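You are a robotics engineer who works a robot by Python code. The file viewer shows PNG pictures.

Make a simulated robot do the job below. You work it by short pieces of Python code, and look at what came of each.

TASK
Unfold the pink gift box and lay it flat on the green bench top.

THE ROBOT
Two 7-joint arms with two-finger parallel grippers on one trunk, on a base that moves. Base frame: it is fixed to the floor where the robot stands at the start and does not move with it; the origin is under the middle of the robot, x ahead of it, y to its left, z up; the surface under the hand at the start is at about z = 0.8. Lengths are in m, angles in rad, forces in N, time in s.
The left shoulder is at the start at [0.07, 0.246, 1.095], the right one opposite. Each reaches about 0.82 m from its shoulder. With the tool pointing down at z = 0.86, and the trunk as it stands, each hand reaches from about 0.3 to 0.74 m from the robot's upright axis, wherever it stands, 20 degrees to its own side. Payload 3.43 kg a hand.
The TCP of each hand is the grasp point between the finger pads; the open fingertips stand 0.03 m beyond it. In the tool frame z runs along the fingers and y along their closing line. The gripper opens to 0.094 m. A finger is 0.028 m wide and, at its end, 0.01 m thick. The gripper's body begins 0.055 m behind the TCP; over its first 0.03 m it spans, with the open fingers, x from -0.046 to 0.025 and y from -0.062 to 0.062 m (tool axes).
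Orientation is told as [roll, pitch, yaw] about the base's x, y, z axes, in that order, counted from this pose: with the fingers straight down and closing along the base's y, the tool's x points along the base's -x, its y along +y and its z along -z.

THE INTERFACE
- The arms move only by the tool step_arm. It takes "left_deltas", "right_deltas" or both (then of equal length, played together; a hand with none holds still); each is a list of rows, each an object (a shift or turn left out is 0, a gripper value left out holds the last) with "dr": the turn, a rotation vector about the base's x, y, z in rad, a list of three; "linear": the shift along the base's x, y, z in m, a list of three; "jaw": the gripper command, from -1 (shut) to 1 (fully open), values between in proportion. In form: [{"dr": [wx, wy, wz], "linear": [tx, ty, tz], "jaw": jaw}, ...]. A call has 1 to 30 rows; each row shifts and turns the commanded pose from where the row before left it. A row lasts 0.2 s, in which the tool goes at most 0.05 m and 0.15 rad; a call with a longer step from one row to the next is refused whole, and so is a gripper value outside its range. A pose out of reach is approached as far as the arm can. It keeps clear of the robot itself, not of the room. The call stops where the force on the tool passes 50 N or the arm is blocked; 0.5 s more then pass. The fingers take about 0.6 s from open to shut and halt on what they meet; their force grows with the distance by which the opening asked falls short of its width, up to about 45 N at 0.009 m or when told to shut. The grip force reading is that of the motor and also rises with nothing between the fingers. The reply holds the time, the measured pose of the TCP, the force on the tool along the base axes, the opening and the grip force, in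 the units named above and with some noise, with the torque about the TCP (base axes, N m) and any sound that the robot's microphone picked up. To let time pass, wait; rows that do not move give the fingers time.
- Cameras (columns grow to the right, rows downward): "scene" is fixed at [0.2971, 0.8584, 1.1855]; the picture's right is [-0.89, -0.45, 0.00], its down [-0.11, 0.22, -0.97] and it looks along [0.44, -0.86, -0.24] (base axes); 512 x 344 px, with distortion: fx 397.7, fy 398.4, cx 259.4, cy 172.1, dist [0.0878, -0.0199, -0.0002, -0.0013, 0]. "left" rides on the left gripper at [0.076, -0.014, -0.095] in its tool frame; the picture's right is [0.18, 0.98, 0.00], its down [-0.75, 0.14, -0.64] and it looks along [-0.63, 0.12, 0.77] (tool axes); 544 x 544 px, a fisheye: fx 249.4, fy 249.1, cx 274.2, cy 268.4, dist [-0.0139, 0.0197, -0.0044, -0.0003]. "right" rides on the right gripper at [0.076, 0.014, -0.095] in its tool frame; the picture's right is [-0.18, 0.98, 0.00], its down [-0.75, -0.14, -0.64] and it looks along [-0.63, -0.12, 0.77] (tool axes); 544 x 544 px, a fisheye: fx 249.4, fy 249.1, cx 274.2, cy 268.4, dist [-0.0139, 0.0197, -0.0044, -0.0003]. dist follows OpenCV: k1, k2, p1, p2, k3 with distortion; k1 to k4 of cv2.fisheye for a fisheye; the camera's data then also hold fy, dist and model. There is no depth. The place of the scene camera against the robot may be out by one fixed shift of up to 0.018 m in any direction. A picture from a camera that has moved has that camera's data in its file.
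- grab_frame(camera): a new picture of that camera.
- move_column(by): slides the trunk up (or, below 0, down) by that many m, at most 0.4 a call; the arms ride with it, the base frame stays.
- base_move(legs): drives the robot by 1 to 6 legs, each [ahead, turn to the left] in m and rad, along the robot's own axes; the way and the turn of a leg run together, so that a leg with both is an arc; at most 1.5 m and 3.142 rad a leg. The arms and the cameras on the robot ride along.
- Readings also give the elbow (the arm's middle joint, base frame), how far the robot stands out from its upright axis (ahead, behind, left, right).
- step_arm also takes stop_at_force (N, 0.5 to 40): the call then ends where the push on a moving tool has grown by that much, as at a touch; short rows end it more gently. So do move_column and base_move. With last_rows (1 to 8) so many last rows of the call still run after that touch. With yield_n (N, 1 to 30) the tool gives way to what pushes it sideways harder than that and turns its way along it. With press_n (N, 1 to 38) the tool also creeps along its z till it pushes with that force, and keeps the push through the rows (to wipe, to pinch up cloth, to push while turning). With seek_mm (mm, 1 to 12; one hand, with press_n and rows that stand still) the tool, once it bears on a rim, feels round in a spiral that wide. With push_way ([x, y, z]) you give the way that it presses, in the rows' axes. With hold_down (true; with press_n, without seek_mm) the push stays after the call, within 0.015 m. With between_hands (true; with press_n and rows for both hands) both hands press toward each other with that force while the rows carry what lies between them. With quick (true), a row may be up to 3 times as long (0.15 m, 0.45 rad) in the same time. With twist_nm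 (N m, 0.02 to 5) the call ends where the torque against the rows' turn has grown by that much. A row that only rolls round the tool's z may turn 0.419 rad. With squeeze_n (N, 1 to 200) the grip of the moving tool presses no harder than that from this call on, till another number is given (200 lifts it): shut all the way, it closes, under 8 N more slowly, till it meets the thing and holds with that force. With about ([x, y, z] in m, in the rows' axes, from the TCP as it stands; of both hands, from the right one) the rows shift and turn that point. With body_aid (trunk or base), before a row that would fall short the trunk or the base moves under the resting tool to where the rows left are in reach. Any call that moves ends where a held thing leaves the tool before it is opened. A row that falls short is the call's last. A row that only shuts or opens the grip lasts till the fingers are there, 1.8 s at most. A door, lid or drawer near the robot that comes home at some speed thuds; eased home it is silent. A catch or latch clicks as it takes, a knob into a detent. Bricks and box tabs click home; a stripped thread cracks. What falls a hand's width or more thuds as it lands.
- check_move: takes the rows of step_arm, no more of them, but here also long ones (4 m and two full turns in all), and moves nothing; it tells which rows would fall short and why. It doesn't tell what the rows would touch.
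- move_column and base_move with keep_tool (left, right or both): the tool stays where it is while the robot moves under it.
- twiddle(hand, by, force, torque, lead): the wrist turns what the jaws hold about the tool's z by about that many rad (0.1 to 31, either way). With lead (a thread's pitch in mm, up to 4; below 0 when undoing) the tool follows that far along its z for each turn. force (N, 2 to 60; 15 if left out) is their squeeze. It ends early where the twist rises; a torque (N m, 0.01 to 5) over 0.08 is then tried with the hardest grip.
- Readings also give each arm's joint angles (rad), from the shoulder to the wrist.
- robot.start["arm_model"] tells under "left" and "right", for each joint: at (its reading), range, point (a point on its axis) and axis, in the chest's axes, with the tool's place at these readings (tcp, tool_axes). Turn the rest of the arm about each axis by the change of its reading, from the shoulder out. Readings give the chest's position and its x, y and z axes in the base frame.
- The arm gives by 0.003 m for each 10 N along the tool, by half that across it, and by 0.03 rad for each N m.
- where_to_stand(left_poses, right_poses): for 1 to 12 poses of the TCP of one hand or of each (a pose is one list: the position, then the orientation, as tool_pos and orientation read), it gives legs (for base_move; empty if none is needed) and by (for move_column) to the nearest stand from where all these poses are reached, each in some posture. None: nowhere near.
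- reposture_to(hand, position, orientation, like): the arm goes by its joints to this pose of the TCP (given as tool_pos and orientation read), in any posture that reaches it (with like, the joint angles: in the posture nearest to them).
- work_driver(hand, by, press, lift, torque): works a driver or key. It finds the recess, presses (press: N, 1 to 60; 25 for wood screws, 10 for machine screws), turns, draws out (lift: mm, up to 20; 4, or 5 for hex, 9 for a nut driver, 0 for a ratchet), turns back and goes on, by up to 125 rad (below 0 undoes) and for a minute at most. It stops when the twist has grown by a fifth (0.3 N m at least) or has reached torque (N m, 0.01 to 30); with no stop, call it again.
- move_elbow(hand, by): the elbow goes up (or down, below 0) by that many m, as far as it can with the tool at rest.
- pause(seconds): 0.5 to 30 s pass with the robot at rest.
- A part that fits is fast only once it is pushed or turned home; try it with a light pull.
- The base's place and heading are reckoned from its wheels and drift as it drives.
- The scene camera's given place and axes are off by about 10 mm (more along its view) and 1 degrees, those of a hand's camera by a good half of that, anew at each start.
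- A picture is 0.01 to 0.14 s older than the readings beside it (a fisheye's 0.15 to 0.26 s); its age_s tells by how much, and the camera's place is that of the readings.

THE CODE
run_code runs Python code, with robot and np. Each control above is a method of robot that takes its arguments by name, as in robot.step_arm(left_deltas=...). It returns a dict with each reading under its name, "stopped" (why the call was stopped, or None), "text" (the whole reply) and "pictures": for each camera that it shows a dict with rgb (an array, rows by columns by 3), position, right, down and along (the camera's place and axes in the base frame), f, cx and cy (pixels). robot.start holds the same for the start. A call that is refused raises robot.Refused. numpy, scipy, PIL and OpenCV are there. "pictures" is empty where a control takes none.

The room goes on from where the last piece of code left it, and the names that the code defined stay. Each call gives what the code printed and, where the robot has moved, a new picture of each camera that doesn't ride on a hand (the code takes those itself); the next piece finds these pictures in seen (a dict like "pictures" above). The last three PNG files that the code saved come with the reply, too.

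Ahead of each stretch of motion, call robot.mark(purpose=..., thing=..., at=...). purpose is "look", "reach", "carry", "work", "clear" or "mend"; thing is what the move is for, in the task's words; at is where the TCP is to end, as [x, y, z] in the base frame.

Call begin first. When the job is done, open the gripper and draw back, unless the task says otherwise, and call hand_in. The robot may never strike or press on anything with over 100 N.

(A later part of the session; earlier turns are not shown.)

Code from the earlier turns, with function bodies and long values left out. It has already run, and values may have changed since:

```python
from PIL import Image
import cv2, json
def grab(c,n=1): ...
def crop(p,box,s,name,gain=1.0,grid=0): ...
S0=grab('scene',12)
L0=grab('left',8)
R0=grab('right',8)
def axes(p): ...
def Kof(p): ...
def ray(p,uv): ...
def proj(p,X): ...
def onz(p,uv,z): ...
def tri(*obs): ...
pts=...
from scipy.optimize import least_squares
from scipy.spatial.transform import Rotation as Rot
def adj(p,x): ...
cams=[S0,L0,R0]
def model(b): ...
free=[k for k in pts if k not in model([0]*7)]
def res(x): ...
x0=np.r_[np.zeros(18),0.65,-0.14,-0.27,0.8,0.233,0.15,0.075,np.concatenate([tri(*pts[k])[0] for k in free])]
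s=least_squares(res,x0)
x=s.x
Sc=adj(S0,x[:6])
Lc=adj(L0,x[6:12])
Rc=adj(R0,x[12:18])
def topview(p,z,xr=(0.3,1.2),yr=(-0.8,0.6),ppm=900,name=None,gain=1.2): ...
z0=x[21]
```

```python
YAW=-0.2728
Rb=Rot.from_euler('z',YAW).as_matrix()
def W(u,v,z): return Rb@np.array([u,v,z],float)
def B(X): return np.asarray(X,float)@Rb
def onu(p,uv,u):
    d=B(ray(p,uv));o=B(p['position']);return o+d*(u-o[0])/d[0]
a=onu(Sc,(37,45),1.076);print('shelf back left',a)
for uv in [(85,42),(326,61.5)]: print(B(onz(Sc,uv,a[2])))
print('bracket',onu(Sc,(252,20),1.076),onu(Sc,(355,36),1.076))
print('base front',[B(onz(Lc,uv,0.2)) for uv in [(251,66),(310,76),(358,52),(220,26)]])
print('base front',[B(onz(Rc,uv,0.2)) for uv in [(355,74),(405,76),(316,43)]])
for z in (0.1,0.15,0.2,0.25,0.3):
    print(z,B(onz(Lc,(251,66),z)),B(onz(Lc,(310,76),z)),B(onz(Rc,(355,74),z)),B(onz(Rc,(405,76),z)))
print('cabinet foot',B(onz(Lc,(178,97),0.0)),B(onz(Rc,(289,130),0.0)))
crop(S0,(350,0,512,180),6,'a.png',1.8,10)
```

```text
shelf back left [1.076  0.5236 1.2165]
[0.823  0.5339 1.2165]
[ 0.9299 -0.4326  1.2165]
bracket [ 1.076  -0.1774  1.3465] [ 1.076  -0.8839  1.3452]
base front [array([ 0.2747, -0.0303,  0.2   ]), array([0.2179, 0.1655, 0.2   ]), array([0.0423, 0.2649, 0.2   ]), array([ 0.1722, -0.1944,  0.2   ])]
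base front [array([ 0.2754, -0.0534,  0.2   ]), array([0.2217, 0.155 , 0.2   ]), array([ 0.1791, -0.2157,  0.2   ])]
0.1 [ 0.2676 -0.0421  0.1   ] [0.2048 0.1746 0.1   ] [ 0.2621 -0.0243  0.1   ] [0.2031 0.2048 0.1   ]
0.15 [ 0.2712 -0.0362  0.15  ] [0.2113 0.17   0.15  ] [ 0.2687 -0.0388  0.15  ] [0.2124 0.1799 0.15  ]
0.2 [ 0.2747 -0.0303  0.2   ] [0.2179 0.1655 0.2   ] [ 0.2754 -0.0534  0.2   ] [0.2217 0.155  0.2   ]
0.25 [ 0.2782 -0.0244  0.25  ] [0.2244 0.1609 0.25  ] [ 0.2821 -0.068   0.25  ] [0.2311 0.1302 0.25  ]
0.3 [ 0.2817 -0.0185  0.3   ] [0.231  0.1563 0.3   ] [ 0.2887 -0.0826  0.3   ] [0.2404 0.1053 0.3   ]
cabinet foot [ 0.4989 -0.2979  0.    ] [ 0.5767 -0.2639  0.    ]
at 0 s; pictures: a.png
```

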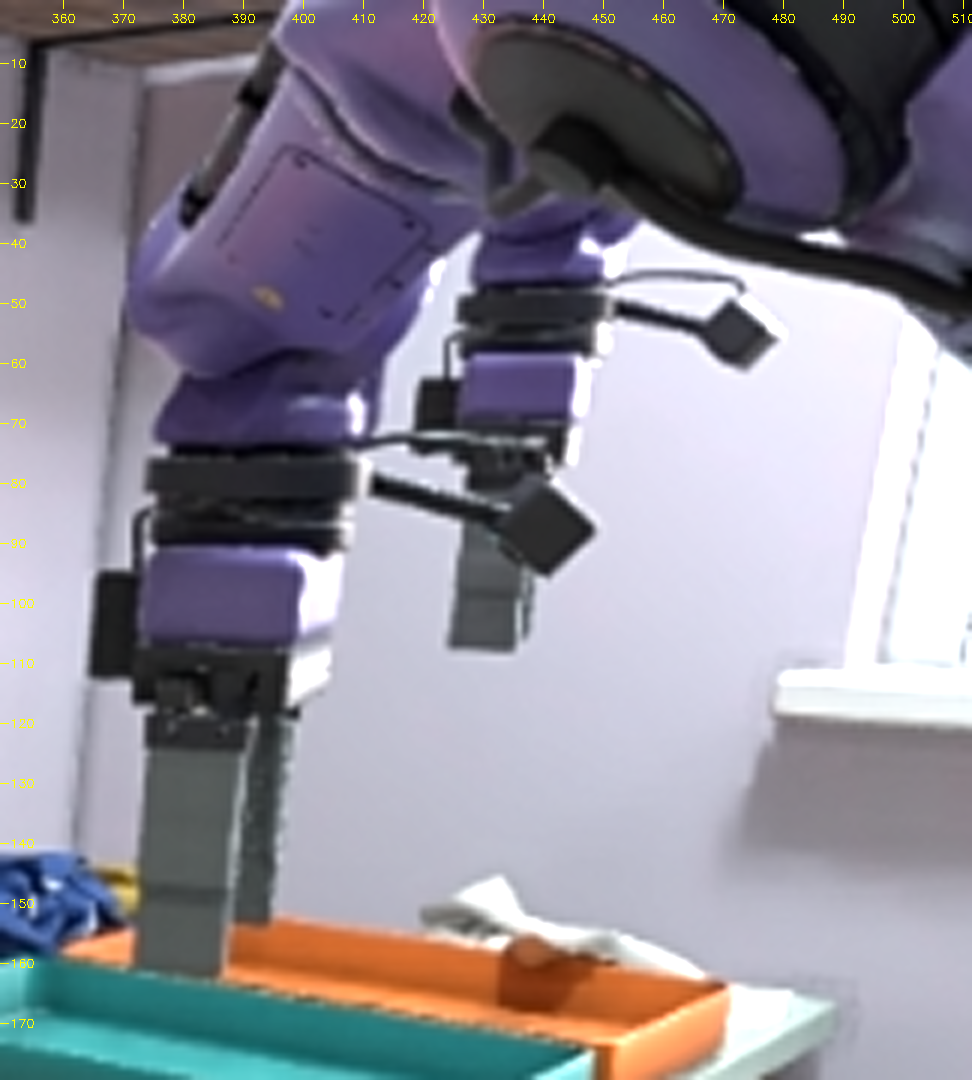

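```python
robot.mark(purpose='reach',thing='pink gift box',at=list(W(0.563,0.019,1.037)))
r=robot.base_move(legs=[[0.14,YAW+0.003]])
print(r['text'])
L1=grab('left',6);R1=grab('right',6);S1=grab('scene',6)
crop(L1,(0,0,544,544),2,'a.png',1.2,50);crop(R1,(0,0,544,544),2,'b.png',1.2,50)
```

```text
time: 2.0
left_tool_pos: [0.5426, -0.1289, 1.0371]
left_orientation: [-0.001, -0.002, -0.266]
left_ft_force: [-0.1, -0.2, 0.7]
left_ft_torque: [-0.04, 0.02, 0.01]
left_width: 0.094
left_grasp_force: 0.1
left_joint angles: [2.239, 0.312, 1.246, 1.73, 1.676, 1.688, -2.395]
left_elbow: [0.5029, 0.1989, 1.2645]
right_tool_pos: [0.3739, -0.5594, 1.1137]
right_orientation: [0.0, 0.001, -0.267]
right_ft_force: [0.0, -0.5, 0.2]
right_ft_torque: [-0.02, 0.0, 0.0]
right_width: 0.0941
right_grasp_force: 0.1
right_joint angles: [2.96, -0.133, -0.75, 1.836, 0.67, -1.506, -0.365]
right_elbow: [0.2098, -0.2729, 1.377]
trunk travel left (down, up): [-0.675, 0.165]
robot x, y, heading: [0.1333, -0.0222, -0.263]
stands out: [0.483, 0.272, 0.375, 0.521]
chest position: [0.1317, -0.0169, 1.0946]
chest axes: [[0.9646, -0.2636, 0.0007], [0.2636, 0.9646, -0.0003], [-0.0006, 0.0005, 1.0]]
at 2 s; pictures: scene, a.png, b.png
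```

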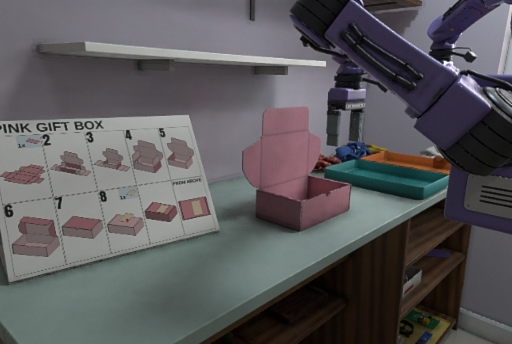

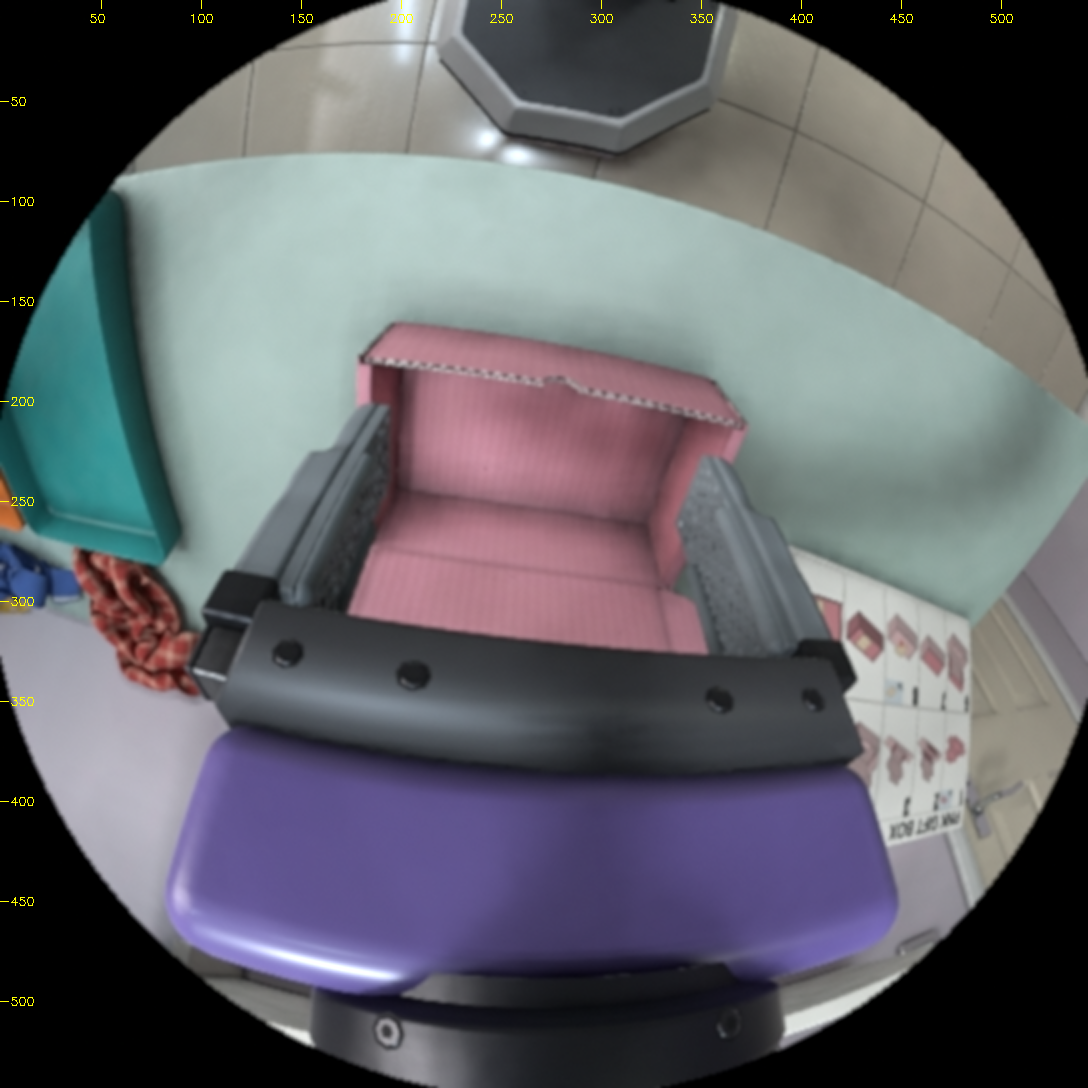

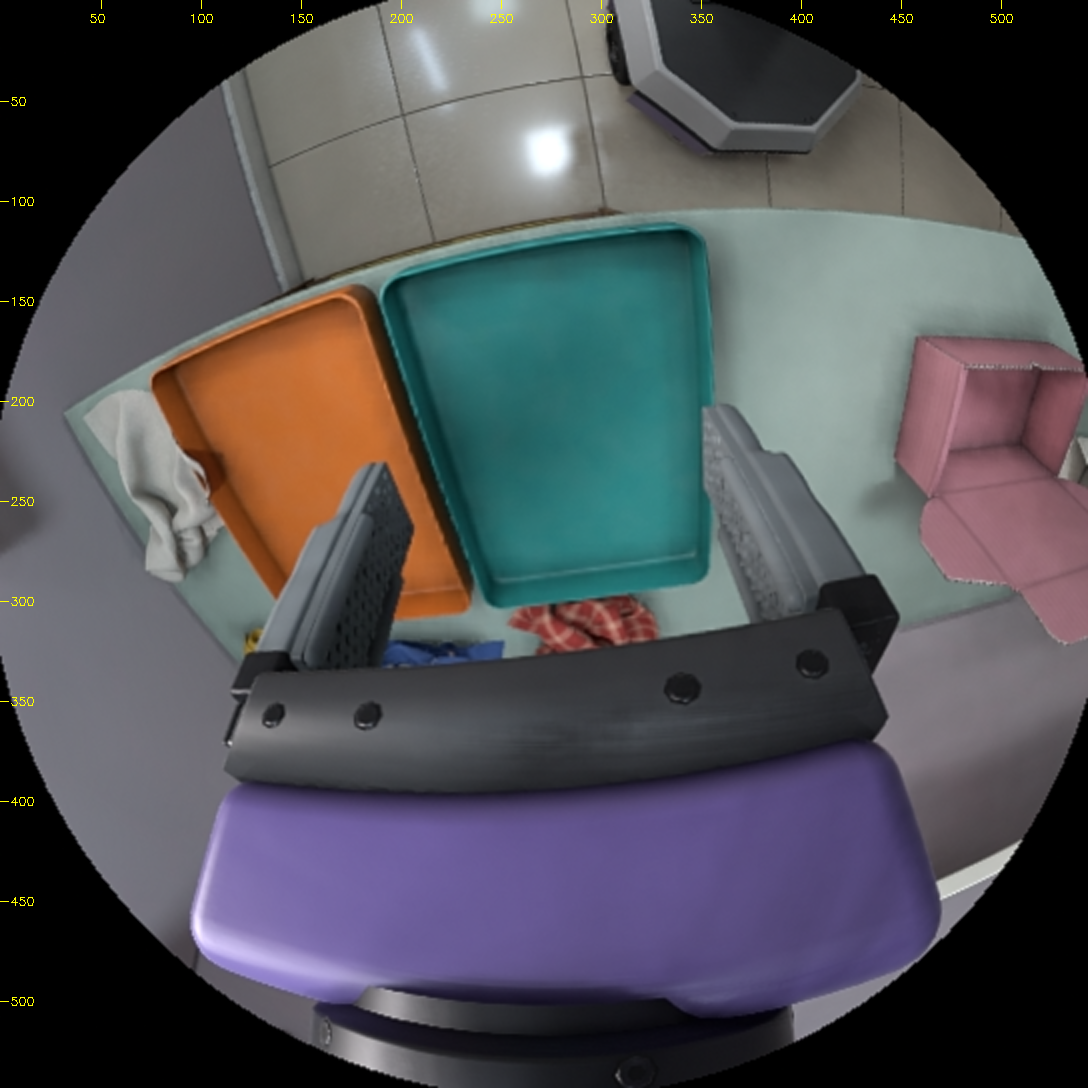

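```python
L1=grab('left',16);R1=grab('right',16)
crop(L1,(170,150,380,310),7,'a.png',1.3,10);crop(R1,(440,155,544,330),7,'b.png',1.5,10)
```

```text
at 2 s; pictures: a.png, b.png
```

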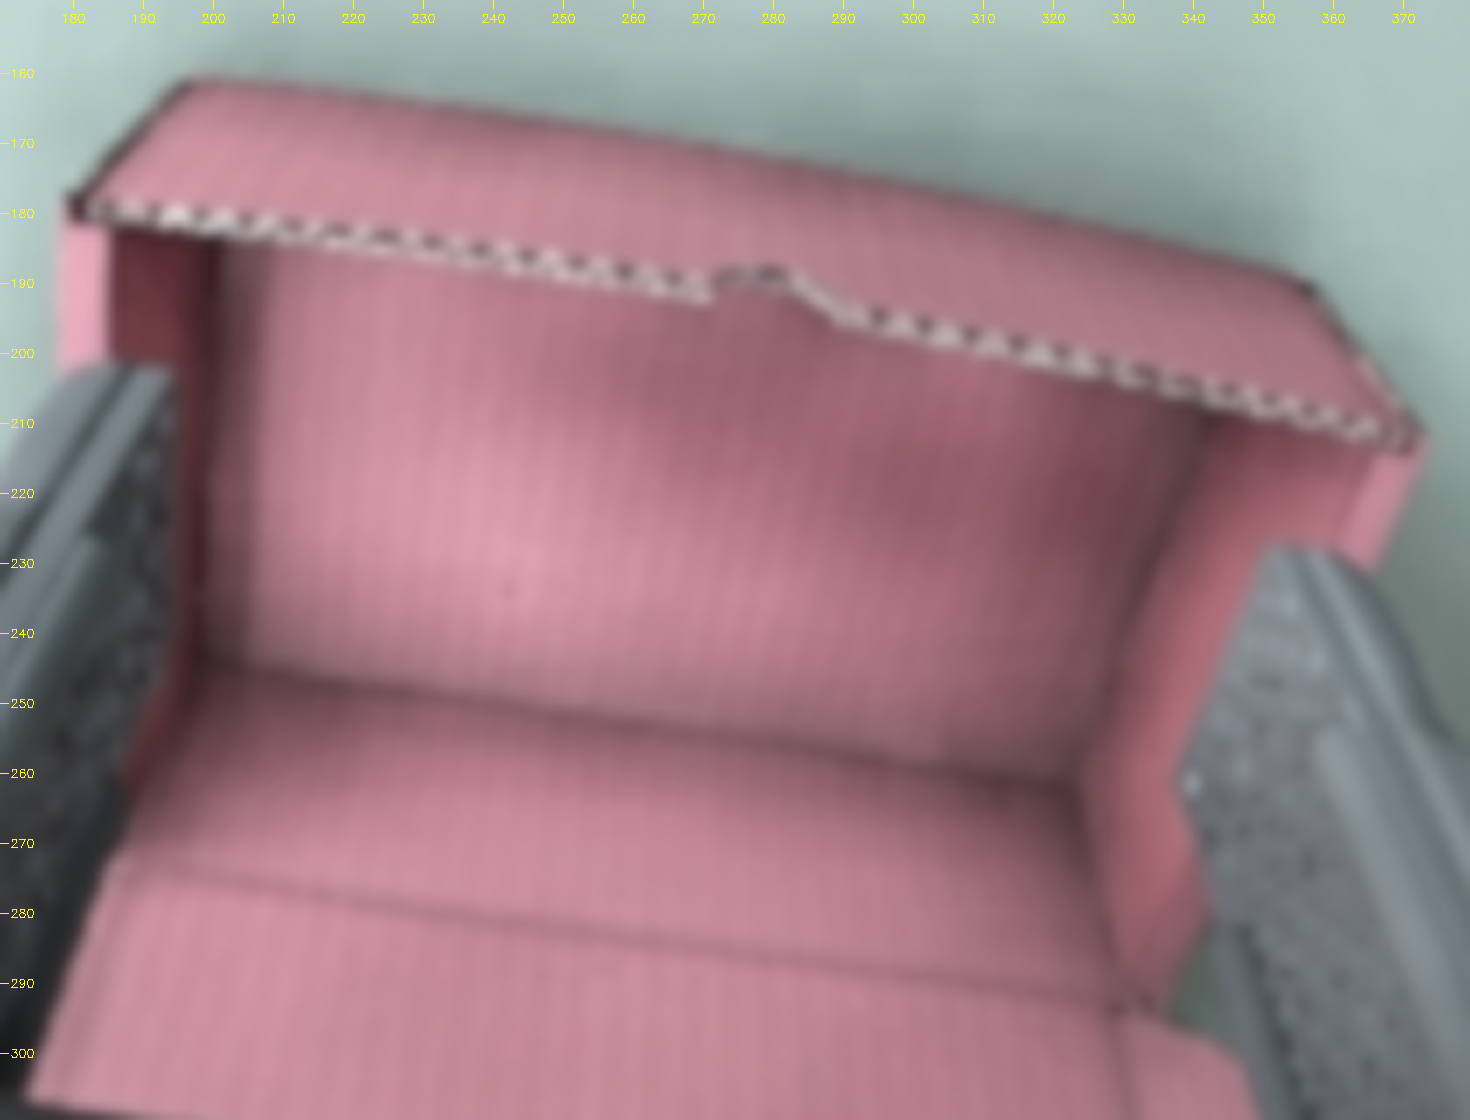

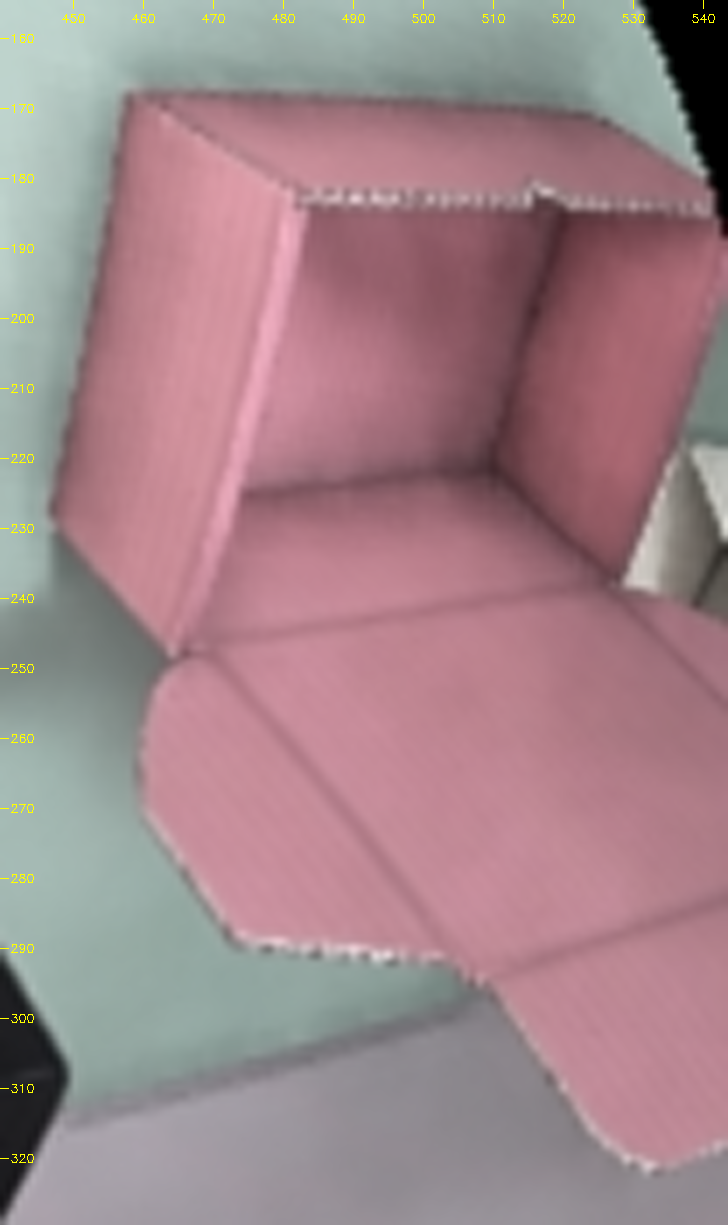

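```python
def madj(p,x):  # mount error, in camera axes
    A=axes(p); return adj(p,np.r_[x[:3]@A,x[3:6]@A])
def odo(p,o):
    q=dict(p);R=Rot.from_euler('z',o[2]).as_matrix()
    q['position']=R@p['position']+np.array([o[0],o[1],0])
    for k in('right','down','along'): q[k]=R@p[k]
    return q
obs={k:list(v) for k,v in pts.items()}
obs['FRtop']+=[(L1,(179,177.5)),(R1,(480.5,181.5))]
obs['FRbot']+=[(L1,(196,160.8)),(R1,(458,167.7))]
obs['FLtop']+=[(L1,(373,211.5))]
obs['FLbot']+=[(L1,(357,189.5)),(R1,(525,171))]
obs['BLtop']+=[(L1,(335,294.5)),(R1,(528,238.5))]
obs['BRtop']+=[(R1,(464,248.5))]
obs['BRbot']=[(R1,(446.5,228.5))]
obs['BLbot']=[(S0,(255.7,216.5))]
obs['lidTR']+=[(R1,(508,294.5))]
obs['dustR']+=[(R1,(473,289))]
obs['inBL']=[(L1,(324,262)),(R1,(510,222)),(R0,(448.5,273.5)),(L0,(216,305.5))]
def model(b):
    cx,cy,yaw,z0,L,Wd,H=b
    ex=np.array([np.cos(yaw),np.sin(yaw),0]);ey=np.array([-np.sin(yaw),np.cos(yaw),0]);c=np.array([cx,cy,z0]);ez=np.array([0,0,1.])
    return {a+b_+t:c+sx*ex*Wd/2+sy*ey*L/2+h*ez*H for a,sx in(('F',-1),('B',1)) for b_,sy in(('L',1),('R',-1)) for t,h in(('top',1),('bot',0))}
free=[k for k in obs if k not in model([0]*7)]
def camof(p,x):
    if p is S0: return adj(p,x[:6])
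    if p is L0: return odo(madj(p,x[6:12]),x[25:28])
    if p is R0: return odo(madj(p,x[12:18]),x[25:28])
    if p is L1: return madj(p,x[6:12])
    if p is R1: return madj(p,x[12:18])
def res(x,v=False):
    m=model(x[18:25])
    for j,k in enumerate(free): m[k]=x[28+3*j:31+3*j]
    r=[]
    for k,o in obs.items():
        e=[(proj(camof(p,x),m[k])-uv) for p,uv in o]
        if v: print(k,B(m[k]),np.round(e,1).tolist())
        r+=list(np.ravel(e)/0.7)
    r+=list(x[0:3]/0.012)+list(x[3:6]/0.015)+list(x[6:9]/0.003)+list(x[9:12]/0.008)+list(x[12:15]/0.003)+list(x[15:18]/0.008)+list(x[25:28]/[0.005,0.005,0.008])
    r.append((x[21]-0.8)/0.005)
    return np.array(r)
x0=np.r_[np.zeros(18),0.65,-0.14,-0.27,0.8,0.233,0.15,0.075,0,0,0,np.concatenate([tri(*obs[k])[0] for k in free])]
s=least_squares(res,x0); x=s.x
print(x[:18].reshape(3,6),x[18:25],x[25:28],s.cost); res(x,True)
print(B([x[18],x[19],0]))
Sadj=x[:6].copy();MT={'left':x[6:12].copy(),'right':x[12:18].copy()}
print(np.sqrt(np.diag(np.linalg.inv(s.jac.T@s.jac)))[18:25])
```

```text
[[-0.0085 -0.0087 -0.0191 -0.0147  0.0145 -0.0046]
 [ 0.0009  0.0002 -0.     -0.0036 -0.0013  0.0062]
 [ 0.0004  0.0014 -0.0008 -0.0013  0.0006  0.0001]] [ 0.6423 -0.1431 -0.2751  0.7987  0.2323  0.1458  0.0746] [-0.0048  0.0037 -0.0027] 16.428061334425458
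FRtop [ 0.5839 -0.0808  0.8733] [[-0.3, 0.2], [0.0, -0.8], [-0.0, -0.0], [0.1, 0.7], [0.4, 0.8]]
FRbot [ 0.5839 -0.0808  0.7987] [[-0.1, -0.2], [-0.7, 0.3], [-0.2, -0.0], [0.5, -0.7], [-0.1, -0.1]]
FLtop [0.5845 0.1516 0.8733] [[0.1, 0.5], [-0.4, 0.0], [0.3, -0.4], [0.3, 0.4]]
FLbot [0.5845 0.1516 0.7987] [[0.3, 0.0], [1.2, 0.6], [0.2, 0.4], [-0.6, -0.8], [-0.4, -0.1]]
BLtop [0.7303 0.1512 0.8733] [[0.0, -0.0], [-1.0, -0.5], [-0.0, -0.0], [0.0, -0.0]]
BRtop [ 0.7298 -0.0811  0.8733] [[0.2, -0.5], [-0.4, 0.1], [0.1, -0.4]]
lidTL [0.728  0.1367 1.0155] [[-0.0, -0.1], [-0.0, -0.1]]
lidTR [ 0.7274 -0.0656  1.0147] [[-0.4, 0.1], [-0.2, -0.3], [0.3, 0.2]]
dustR [ 0.7267 -0.1359  0.9837] [[0.2, -0.3], [0.2, 0.1], [-0.2, -0.1]]
dustL [0.7282 0.2067 0.9825] [[0.2, 0.5], [0.2, 0.5]]
sheetBR [0.7222 0.2899 0.7992] [[-0.1, -0.1], [-0.0, -0.1]]
sheetTR [0.867  0.2592 1.0629] [[0.0, 0.1], [0.1, 0.2]]
BRbot [ 0.7298 -0.0811  0.7987] [[0.2, 0.2]]
BLbot [0.7303 0.1512 0.7987] [[-0.2, -0.2]]
inBL [0.7232 0.1404 0.8049] [[-0.7, 0.1], [0.1, -0.5], [0.1, 0.1], [0.6, 0.3]]
[0.6571 0.0352 0.    ]
[0.0032 0.0028 0.0052 0.0031 0.0018 0.0013 0.0009]
at 2 s; pictures: none, as the robot has not moved
```

```python
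from scipy.interpolate import PchipInterpolator
from scipy.spatial.transform import Slerp
RT0=np.diag([-1.,1,-1])
def O(roll=0,pitch=0,yaw=0): return Rot.from_euler('xyz',np.radians([roll,pitch,yaw]))   # in bench axes
RB=Rot.from_matrix(Rb)
last=r
def meas(h,r=None):
    r=r or last
    return B(r[h+'_tool_pos']), RB.inv()*Rot.from_euler('xyz',r[h+'_orientation'])
def tz(o): return o.apply([0,0,-1.])
def tip2tcp(p,o,d=0.03): return np.array(p,float)-d*tz(o)
def J(w): return float(np.clip(w/0.094*2-1,-1,1))
CMD={h:[*meas(h),1.0] for h in('left','right')}
def sync(h): CMD[h][0],CMD[h][1]=meas(h)
def plan(h,wps,vmax,wmax):
    P=[CMD[h][0]];Q=[CMD[h][1]];G=[CMD[h][2]]
    for w in wps:
        P.append(P[-1] if w[0] is None else np.array(w[0],float));Q.append(Q[-1] if len(w)<2 or w[1] is None else w[1]);G.append(G[-1] if len(w)<3 or w[2] is None else w[2])
    d=[max(np.linalg.norm(P[i+1]-P[i])/vmax,(Q[i+1]*Q[i].inv()).magnitude()/wmax,abs(G[i+1]-G[i])/0.7,1e-3) for i in range(len(P)-1)]
    s=np.r_[0,np.cumsum(d)]
    return s,np.array(P),Q,np.array(G)
def sample(pl,n,ease=True):
    s,P,Q,G=pl
    w=np.ones(n)
    if ease and n>=4: w[0]=w[-1]=0.45; w[1]*=0.85; w[-2]*=0.85
    t=np.r_[0,np.cumsum(w)]/w.sum()*s[-1]; t[-1]=s[-1]
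    pos=PchipInterpolator(s,P)(t) if len(s)>2 else np.array([np.interp(t,s,P[:,i]) for i in range(3)]).T
    q=Slerp(s,Rot.concatenate(Q))(t); g=np.interp(t,s,G)
    return pos,q,g
def torows(pos,q,g):
    return [{'linear':(Rb@(pos[i+1]-pos[i])).tolist(),'dr':(Rb@(q[i+1]*q[i].inv()).as_rotvec()).tolist(),'jaw':float(g[i+1])} for i in range(len(pos)-1)]
def build(left=None,right=None,v=0.04,w=0.13,n=None,still=0,ease=True):
    pls={h:plan(h,x,v,w) for h,x in(('left',left),('right',right)) if x}
    if n is None:
        n=int(np.ceil(max(p[0][-1] for p in pls.values())+(1.4 if ease else 0)))
    while True:
        sm={h:sample(p,n,ease) for h,p in pls.items()}
        rows={h:torows(*x) for h,x in sm.items()}
        if all(np.linalg.norm(q['linear'])<0.0495 and np.linalg.norm(q['dr'])<0.149 for x in rows.values() for q in x): break
        n+=1
    for h in rows: rows[h]+= [{'jaw':rows[h][-1]['jaw']}]*still
    return rows,sm
def report(r):
    for h in('left','right'):
        p,o=meas(h,r)
        print(h,'tcp',p,'tip',p+0.03*tz(o),'rpy',np.round(o.as_euler('xyz',degrees=True),1),'F',np.round(B(r[h+'_ft_force']),1),'T',np.round(B(r[h+'_ft_torque']),2),'w',r[h+'_width'],'g',r[h+'_grasp_force'],'err mm',np.round((p-CMD[h][0])*1000,1))
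    extra=[l for l in r['text'].split('\n') if not any(l.startswith(k) for k in('left_','right_','trunk','robot x','stands','chest'))]
    print('stopped:',r['stopped'],extra)
def chk(left=None,right=None,**k):
    rows,sm=build(left,right,**k)
    c=robot.check_move(**{h+'_deltas':x for h,x in rows.items()}); print(len(list(rows.values())[0]),c['text'])
def go(left=None,right=None,v=0.04,w=0.13,n=None,still=0,ease=True,quiet=False,**kw):
    global last
    rows,sm=build(left,right,v,w,n,still,ease)
    N=len(list(rows.values())[0])
    for i in range(0,N,30):
        last=robot.step_arm(**{h+'_deltas':x[i:i+30] for h,x in rows.items()},**kw)
        if last['stopped']: break
    for h,(pos,q,g) in sm.items():
        CMD[h]=[pos[-1],q[len(pos)-1],float(g[-1])]
        if last['stopped'] or 'press_n' in kw or 'yield_n' in kw: sync(h)
    if not quiet: report(last)
    return last
def mark(p,t,at): robot.mark(purpose=p,thing=t,at=[float(a) for a in W(*at)])
def cam(c,n=6):
    p=grab(c,n); return adj(p,Sadj) if c=='scene' else madj(p,MT[c])
report(last)
oh=O(roll=22)
print(tz(oh))
Lw=[((0.60,0.11,1.01),O(),J(0.07)),((0.657,0.1465,0.93),O(),J(0.045)),((0.657,0.1465,0.85),O(),J(0.04))]
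Rw=[((0.60,-0.20,1.04),O(roll=12),0),(tip2tcp((0.657,0.01,0.90),oh),oh,-1),(tip2tcp((0.657,0.042,0.805),oh),oh,-1)]
chk(Lw,Rw)
```

```text
left tcp [0.5573 0.0221 1.0371] tip [0.5573 0.022  1.0071] rpy [-0.1 -0.1  0.4] F [-0.  -0.2  0.7] T [-0.04  0.01  0.01] w 0.094 g 0.1 err mm [0. 0. 0.]
right tcp [ 0.5108 -0.438   1.1137] tip [ 0.5108 -0.438   1.0837] rpy [0.  0.1 0.3] F [ 0.1 -0.5  0.2] T [-0.02 -0.01  0.  ] w 0.0941 g 0.1 err mm [0. 0. 0.]
stopped: None ['time: 2.0']
[ 0.      0.3746 -0.9272]
17 every row is in reach
at 2 s; pictures: scene
```

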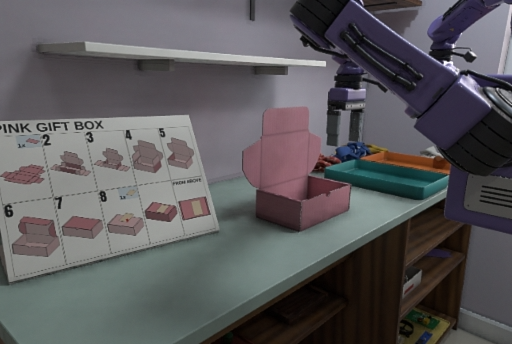

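```python
mark('reach','pink gift box: left side wall and floor',(0.655,0.1465,0.925))
Lw=[((0.61,0.115,1.0),O(),J(0.07)),((0.655,0.1465,0.925),O(),J(0.045))]
Rw=[((0.60,-0.20,1.04),O(roll=12),0),(tip2tcp((0.655,0.012,0.89),oh),oh,-1)]
go(Lw,Rw)
L2=cam('left',10);R2=cam('right',10);S2=cam('scene')
crop(L2,(0,0,544,544),2,'a.png',1.2,50);crop(R2,(0,0,544,544),2,'b.png',1.2,50)
```

```text
left tcp [0.6552 0.1464 0.9209] tip [0.655  0.1464 0.8909] rpy [-0.1  0.3  0.1] F [-0.3  0.3  0. ] T [-0.02  0.05 -0.01] w 0.0451 g 0.1 err mm [ 0.2 -0.1 -4.1]
right tcp [0.6578 0.0012 0.9185] tip [0.658  0.0125 0.8907] rpy [22.1 -0.2 -0.2] F [ 0.3 -0.7 -0.6] T [-0.02  0.    0.01] w 0.0 g 34.6 err mm [2.8 0.4 0.7]
stopped: None ['time: 5.9', "left joints allow a turn about the tool's z of: [0.349, -5.585]", "right joints allow a turn about the tool's z of: [0.524, -4.363]"]
at 6 s; pictures: scene, a.png, b.png
```

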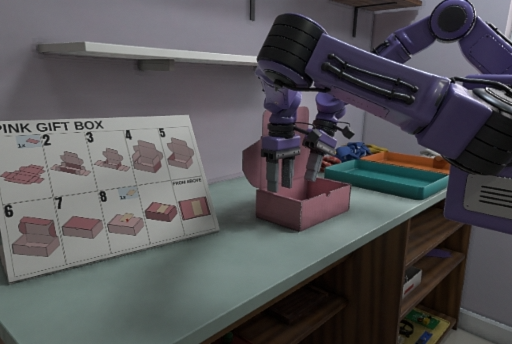

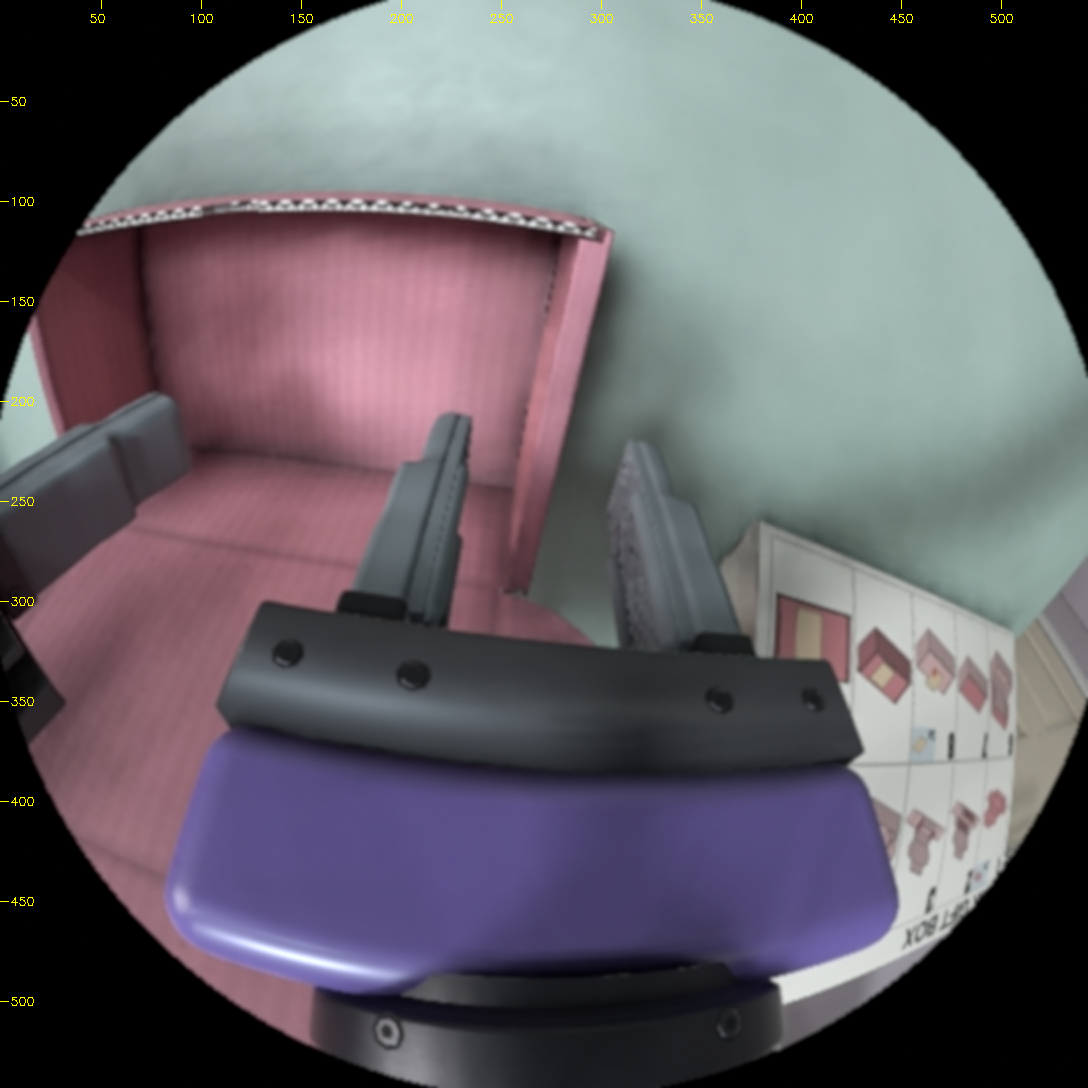

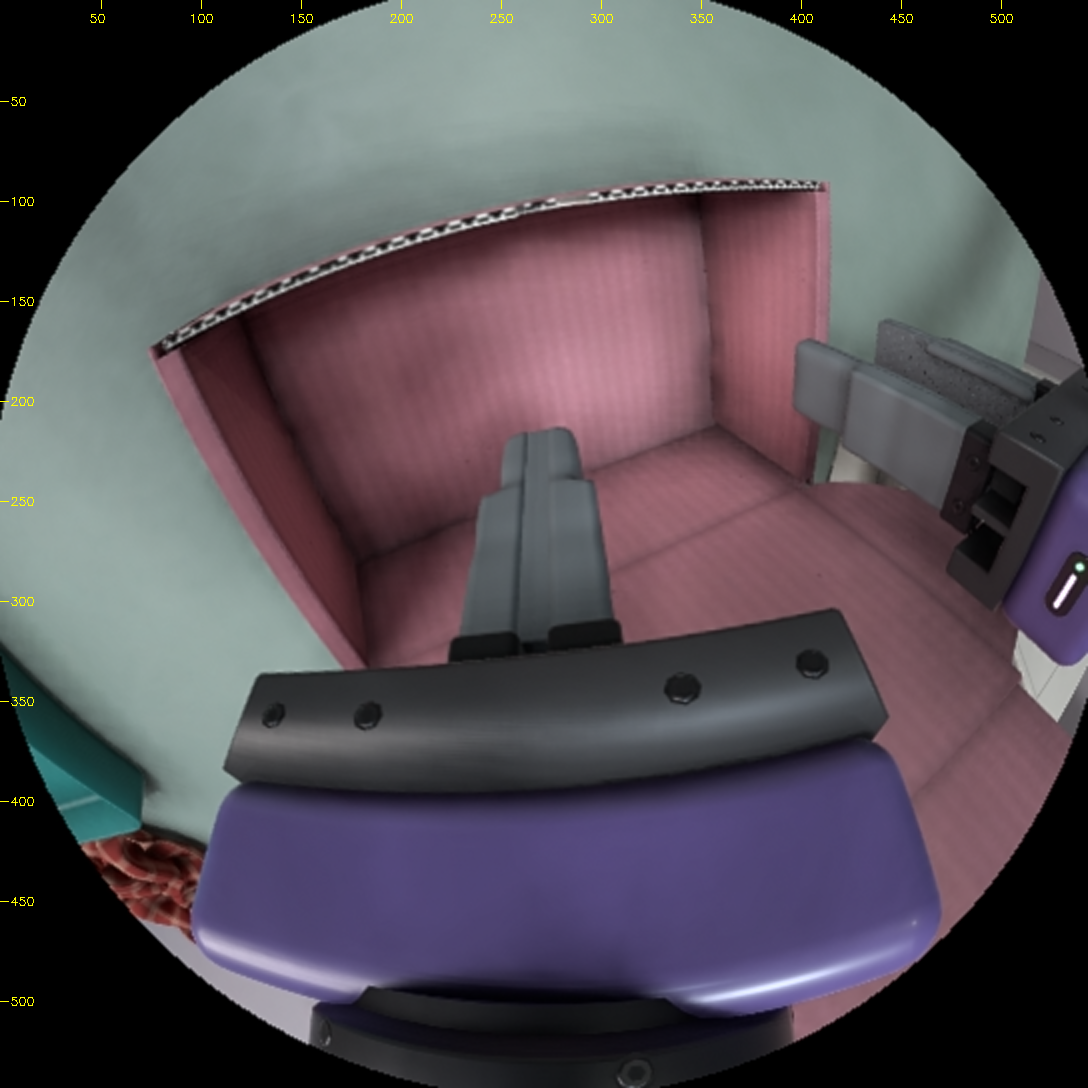

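```python
L2=cam('left',20);R2=cam('right',20)
crop(L2,(230,90,330,310),7,'a.png',1.4,10);crop(R2,(320,80,430,260),7,'b.png',1.4,10);crop(R2,(65,140,200,340),6,'c.png',2.0,10)
```

```text
at 6 s; pictures: a.png, b.png, c.png
```

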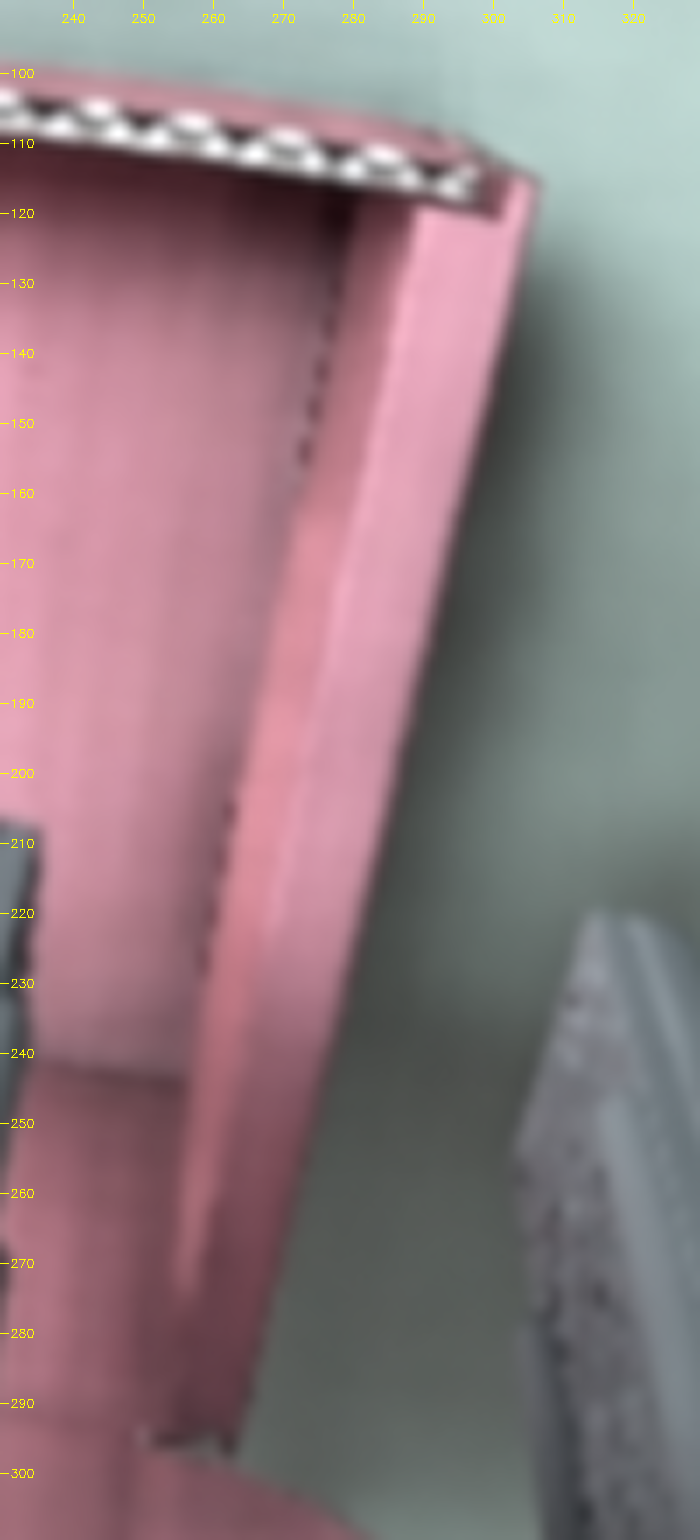

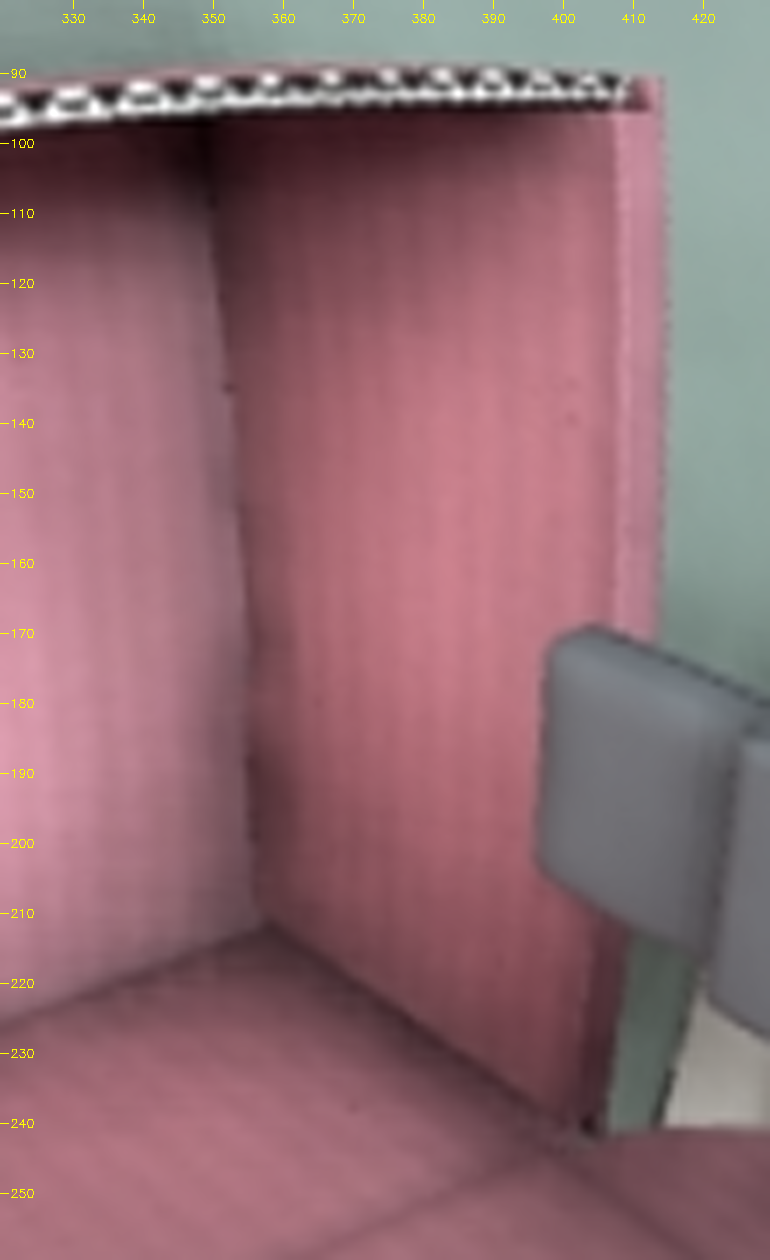

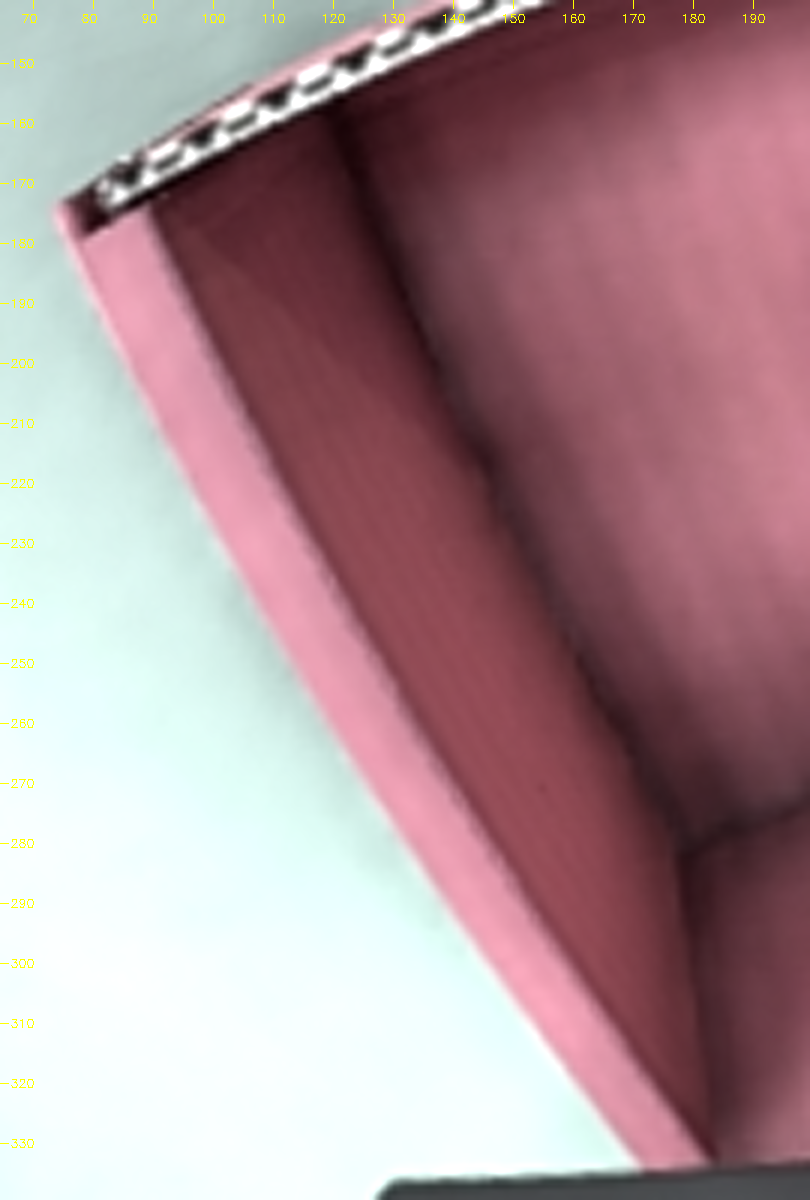

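```python
for k,o in {'FLtop':[(L2,(306.5,115)),(R2,(414,90.5))],'BLtop':[(L2,(263,296)),(R2,(406,242))],'inBL':[(L2,(256,243.5)),(R2,(357.5,211.5))],'inFLtop':[(L2,(289,119.5)),(R2,(407.3,95.5))]}.items():
    X,e=tri(*o);print(k,B(X),e)
for uv in [(306.5,115),(289,119.5),(263,296),(276,180),(291,180)]: print(uv,B(onz(L2,uv,0.8733)))
for uv in [(277,127),(272.5,157),(263,203),(258.5,230)]: print('slot',B(onz(L2,uv,0.802)))
for uv in [(74,173),(89,174.5),(171,334),(184,333)]: print('right',B(onz(R2,uv,0.8733)))
# check finger tips against the camera model
p,o=meas('left')
for sy in(-1,1):
    print(proj(L2,W(*(p+o.apply([-0.014,sy*0.0225,-0.03])))),proj(L2,W(*(p+o.apply([0.014,sy*0.0225,-0.03])))),proj(R2,W(*(p+o.apply([-0.014,sy*0.0225,-0.03])))))
print(last['text'])
```

```text
FLtop [0.5864 0.1519 0.8751] [array([ 0.1, -0.6]), array([0.1, 0.4])]
BLtop [0.7304 0.1507 0.8749] [array([-0.2,  1.5]), array([-0.5, -1.2])]
inBL [0.7247 0.1405 0.8056] [array([ 0., -0.]), array([ 0., -0.])]
inFLtop [0.5909 0.143  0.8752] [array([ 0.2, -0.9]), array([0.1, 0.7])]
(306.5, 115) [0.5869 0.1521 0.8733]
(289, 119.5) [0.5916 0.1432 0.8733]
(263, 296) [0.7303 0.1509 0.8733]
(276, 180) [0.6298 0.143  0.8733]
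(291, 180) [0.6281 0.152  0.8733]
slot [0.606  0.1401 0.802 ]
slot [0.6334 0.1413 0.802 ]
slot [0.6797 0.1405 0.802 ]
slot [0.7103 0.1408 0.802 ]
right [ 0.5851 -0.0814  0.8733]
right [ 0.5901 -0.0736  0.8733]
right [ 0.7214 -0.083   0.8733]
right [ 0.7258 -0.0732  0.8733]
[239.1598 203.4896] [234.5443 243.6272] [407.6471 164.803 ]
[316.4195 216.0345] [304.5985 253.7527] [440.1698 157.2166]
time: 5.9
left_tool_pos: [0.6704, -0.0355, 0.9209]
left_orientation: [-0.002, 0.005, -0.271]
left_ft_force: [-0.2, 0.4, 0.0]
left_ft_torque: [-0.01, 0.05, -0.01]
left_width: 0.0451
left_grasp_force: 0.1
left_joint angles: [2.042, 0.524, 1.023, 1.641, 1.538, 1.51, -2.646]
left_elbow: [0.5308, 0.2567, 1.1979]
right_tool_pos: [0.6338, -0.1761, 0.9185]
right_orientation: [0.386, -0.004, -0.277]
right_ft_force: [0.1, -0.8, -0.6]
right_ft_torque: [-0.02, 0.01, 0.01]
right_width: 0.0
right_grasp_force: 34.6
right_joint angles: [2.461, -0.211, 0.253, 1.595, 0.764, -0.904, 0.206]
right_elbow: [0.3475, -0.2616, 1.2974]
left joints allow a turn about the tool's z of: [0.349, -5.585]
right joints allow a turn about the tool's z of: [0.524, -4.363]
trunk travel left (down, up): [-0.675, 0.165]
robot x, y, heading: [0.1333, -0.0222, -0.263]
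stands out: [0.581, 0.272, 0.447, 0.311]
chest position: [0.1329, -0.0176, 1.0944]
chest axes: [[0.9646, -0.2638, -0.0004], [0.2638, 0.9646, 0.0], [0.0004, -0.0001, 1.0]]
at 6 s; pictures: none, as the robot has not moved
```

```python
sync('left');sync('right')
mark('reach','pink gift box: left side wall and floor',(0.657,0.1475,0.86))
go([((0.657,0.1475,0.86),O(),J(0.03))],[(tip2tcp((0.657,0.042,0.812),oh),oh,-1)],v=0.025)
```

```text
left tcp [0.6565 0.1458 0.8634] tip [0.6565 0.1458 0.8334] rpy [0.1 0.  0.2] F [-0.3  0.4  0.3] T [ 0.01 -0.01 -0.02] w 0.0302 g 0.0 err mm [-0.5 -1.7  3.4]
right tcp [0.6534 0.0297 0.8396] tip [0.6532 0.0409 0.8118] rpy [21.9  0.1  0.3] F [ 0.3 -0.  -0.8] T [-0.02  0.02 -0.02] w 0.0 g 35.0 err mm [-3.6 -1.  -0.2]
stopped: None ['time: 7.5', "left joints allow a turn about the tool's z of: [0.349, -5.585]", "right joints allow a turn about the tool's z of: [0.698, -4.363]"]
at 8 s; pictures: scene
```

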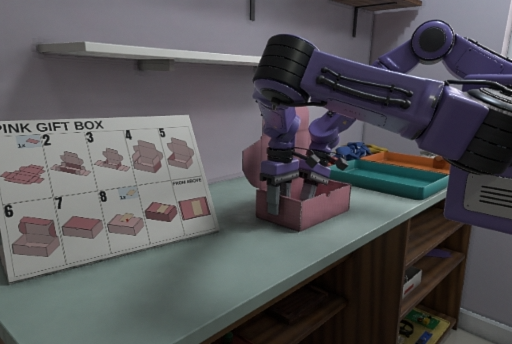

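```python
mark('work','hold the pink gift box down by its floor',tip2tcp((0.657,0.042,0.806),oh))
last=robot.step_arm(right_deltas=[{}]*4,press_n=18,push_way=[0,0,-1],hold_down=True); sync('right'); report(last)
mark('work','pinch the left side wall of the pink gift box',(0.657,0.1475,0.86))
last=robot.step_arm(left_deltas=[{'jaw':-1}],squeeze_n=9); CMD['left'][2]=-1; report(last)
L3=cam('left',8);R3=cam('right',8)
crop(L3,(0,0,544,544),2,'a.png',1.2,50);crop(R3,(0,0,544,544),2,'b.png',1.3,50)
```

```text
left tcp [0.6553 0.147  0.8628] tip [0.6554 0.1471 0.8328] rpy [ 0.2 -0.1  0.2] F [-0.   1.2  0.6] T [-0.01 -0.04  0.02] w 0.0302 g 0.0 err mm [-1.7 -0.5  2.8]
right tcp [0.6536 0.0303 0.8321] tip [0.6536 0.0416 0.8043] rpy [22.1 -0.2  0.3] F [-2.1 -0.9 18.1] T [0.07 0.06 0.01] w 0.0 g 34.6 err mm [0. 0. 0.]
stopped: None ['time: 8.6', "right joints allow a turn about the tool's z of: [0.698, -4.363]"]
left tcp [0.6546 0.1475 0.8645] tip [0.6548 0.1476 0.8345] rpy [ 0.2 -0.5  0.1] F [-3.1  2.1  1.8] T [-0.02  0.05 -0.05] w 0.0139 g 6.6 err mm [-2.4  0.   4.5]
right tcp [0.6536 0.0303 0.8323] tip [0.6537 0.0416 0.8045] rpy [22.1 -0.3  0.3] F [-0.7 -0.4 15.8] T [0.03 0.02 0.  ] w 0.0 g 34.7 err mm [0.  0.  0.2]
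stopped: None ['time: 10.8', "left joints allow a turn about the tool's z of: [0.349, -5.585]"]
at 11 s; pictures: scene, a.png, b.png
```

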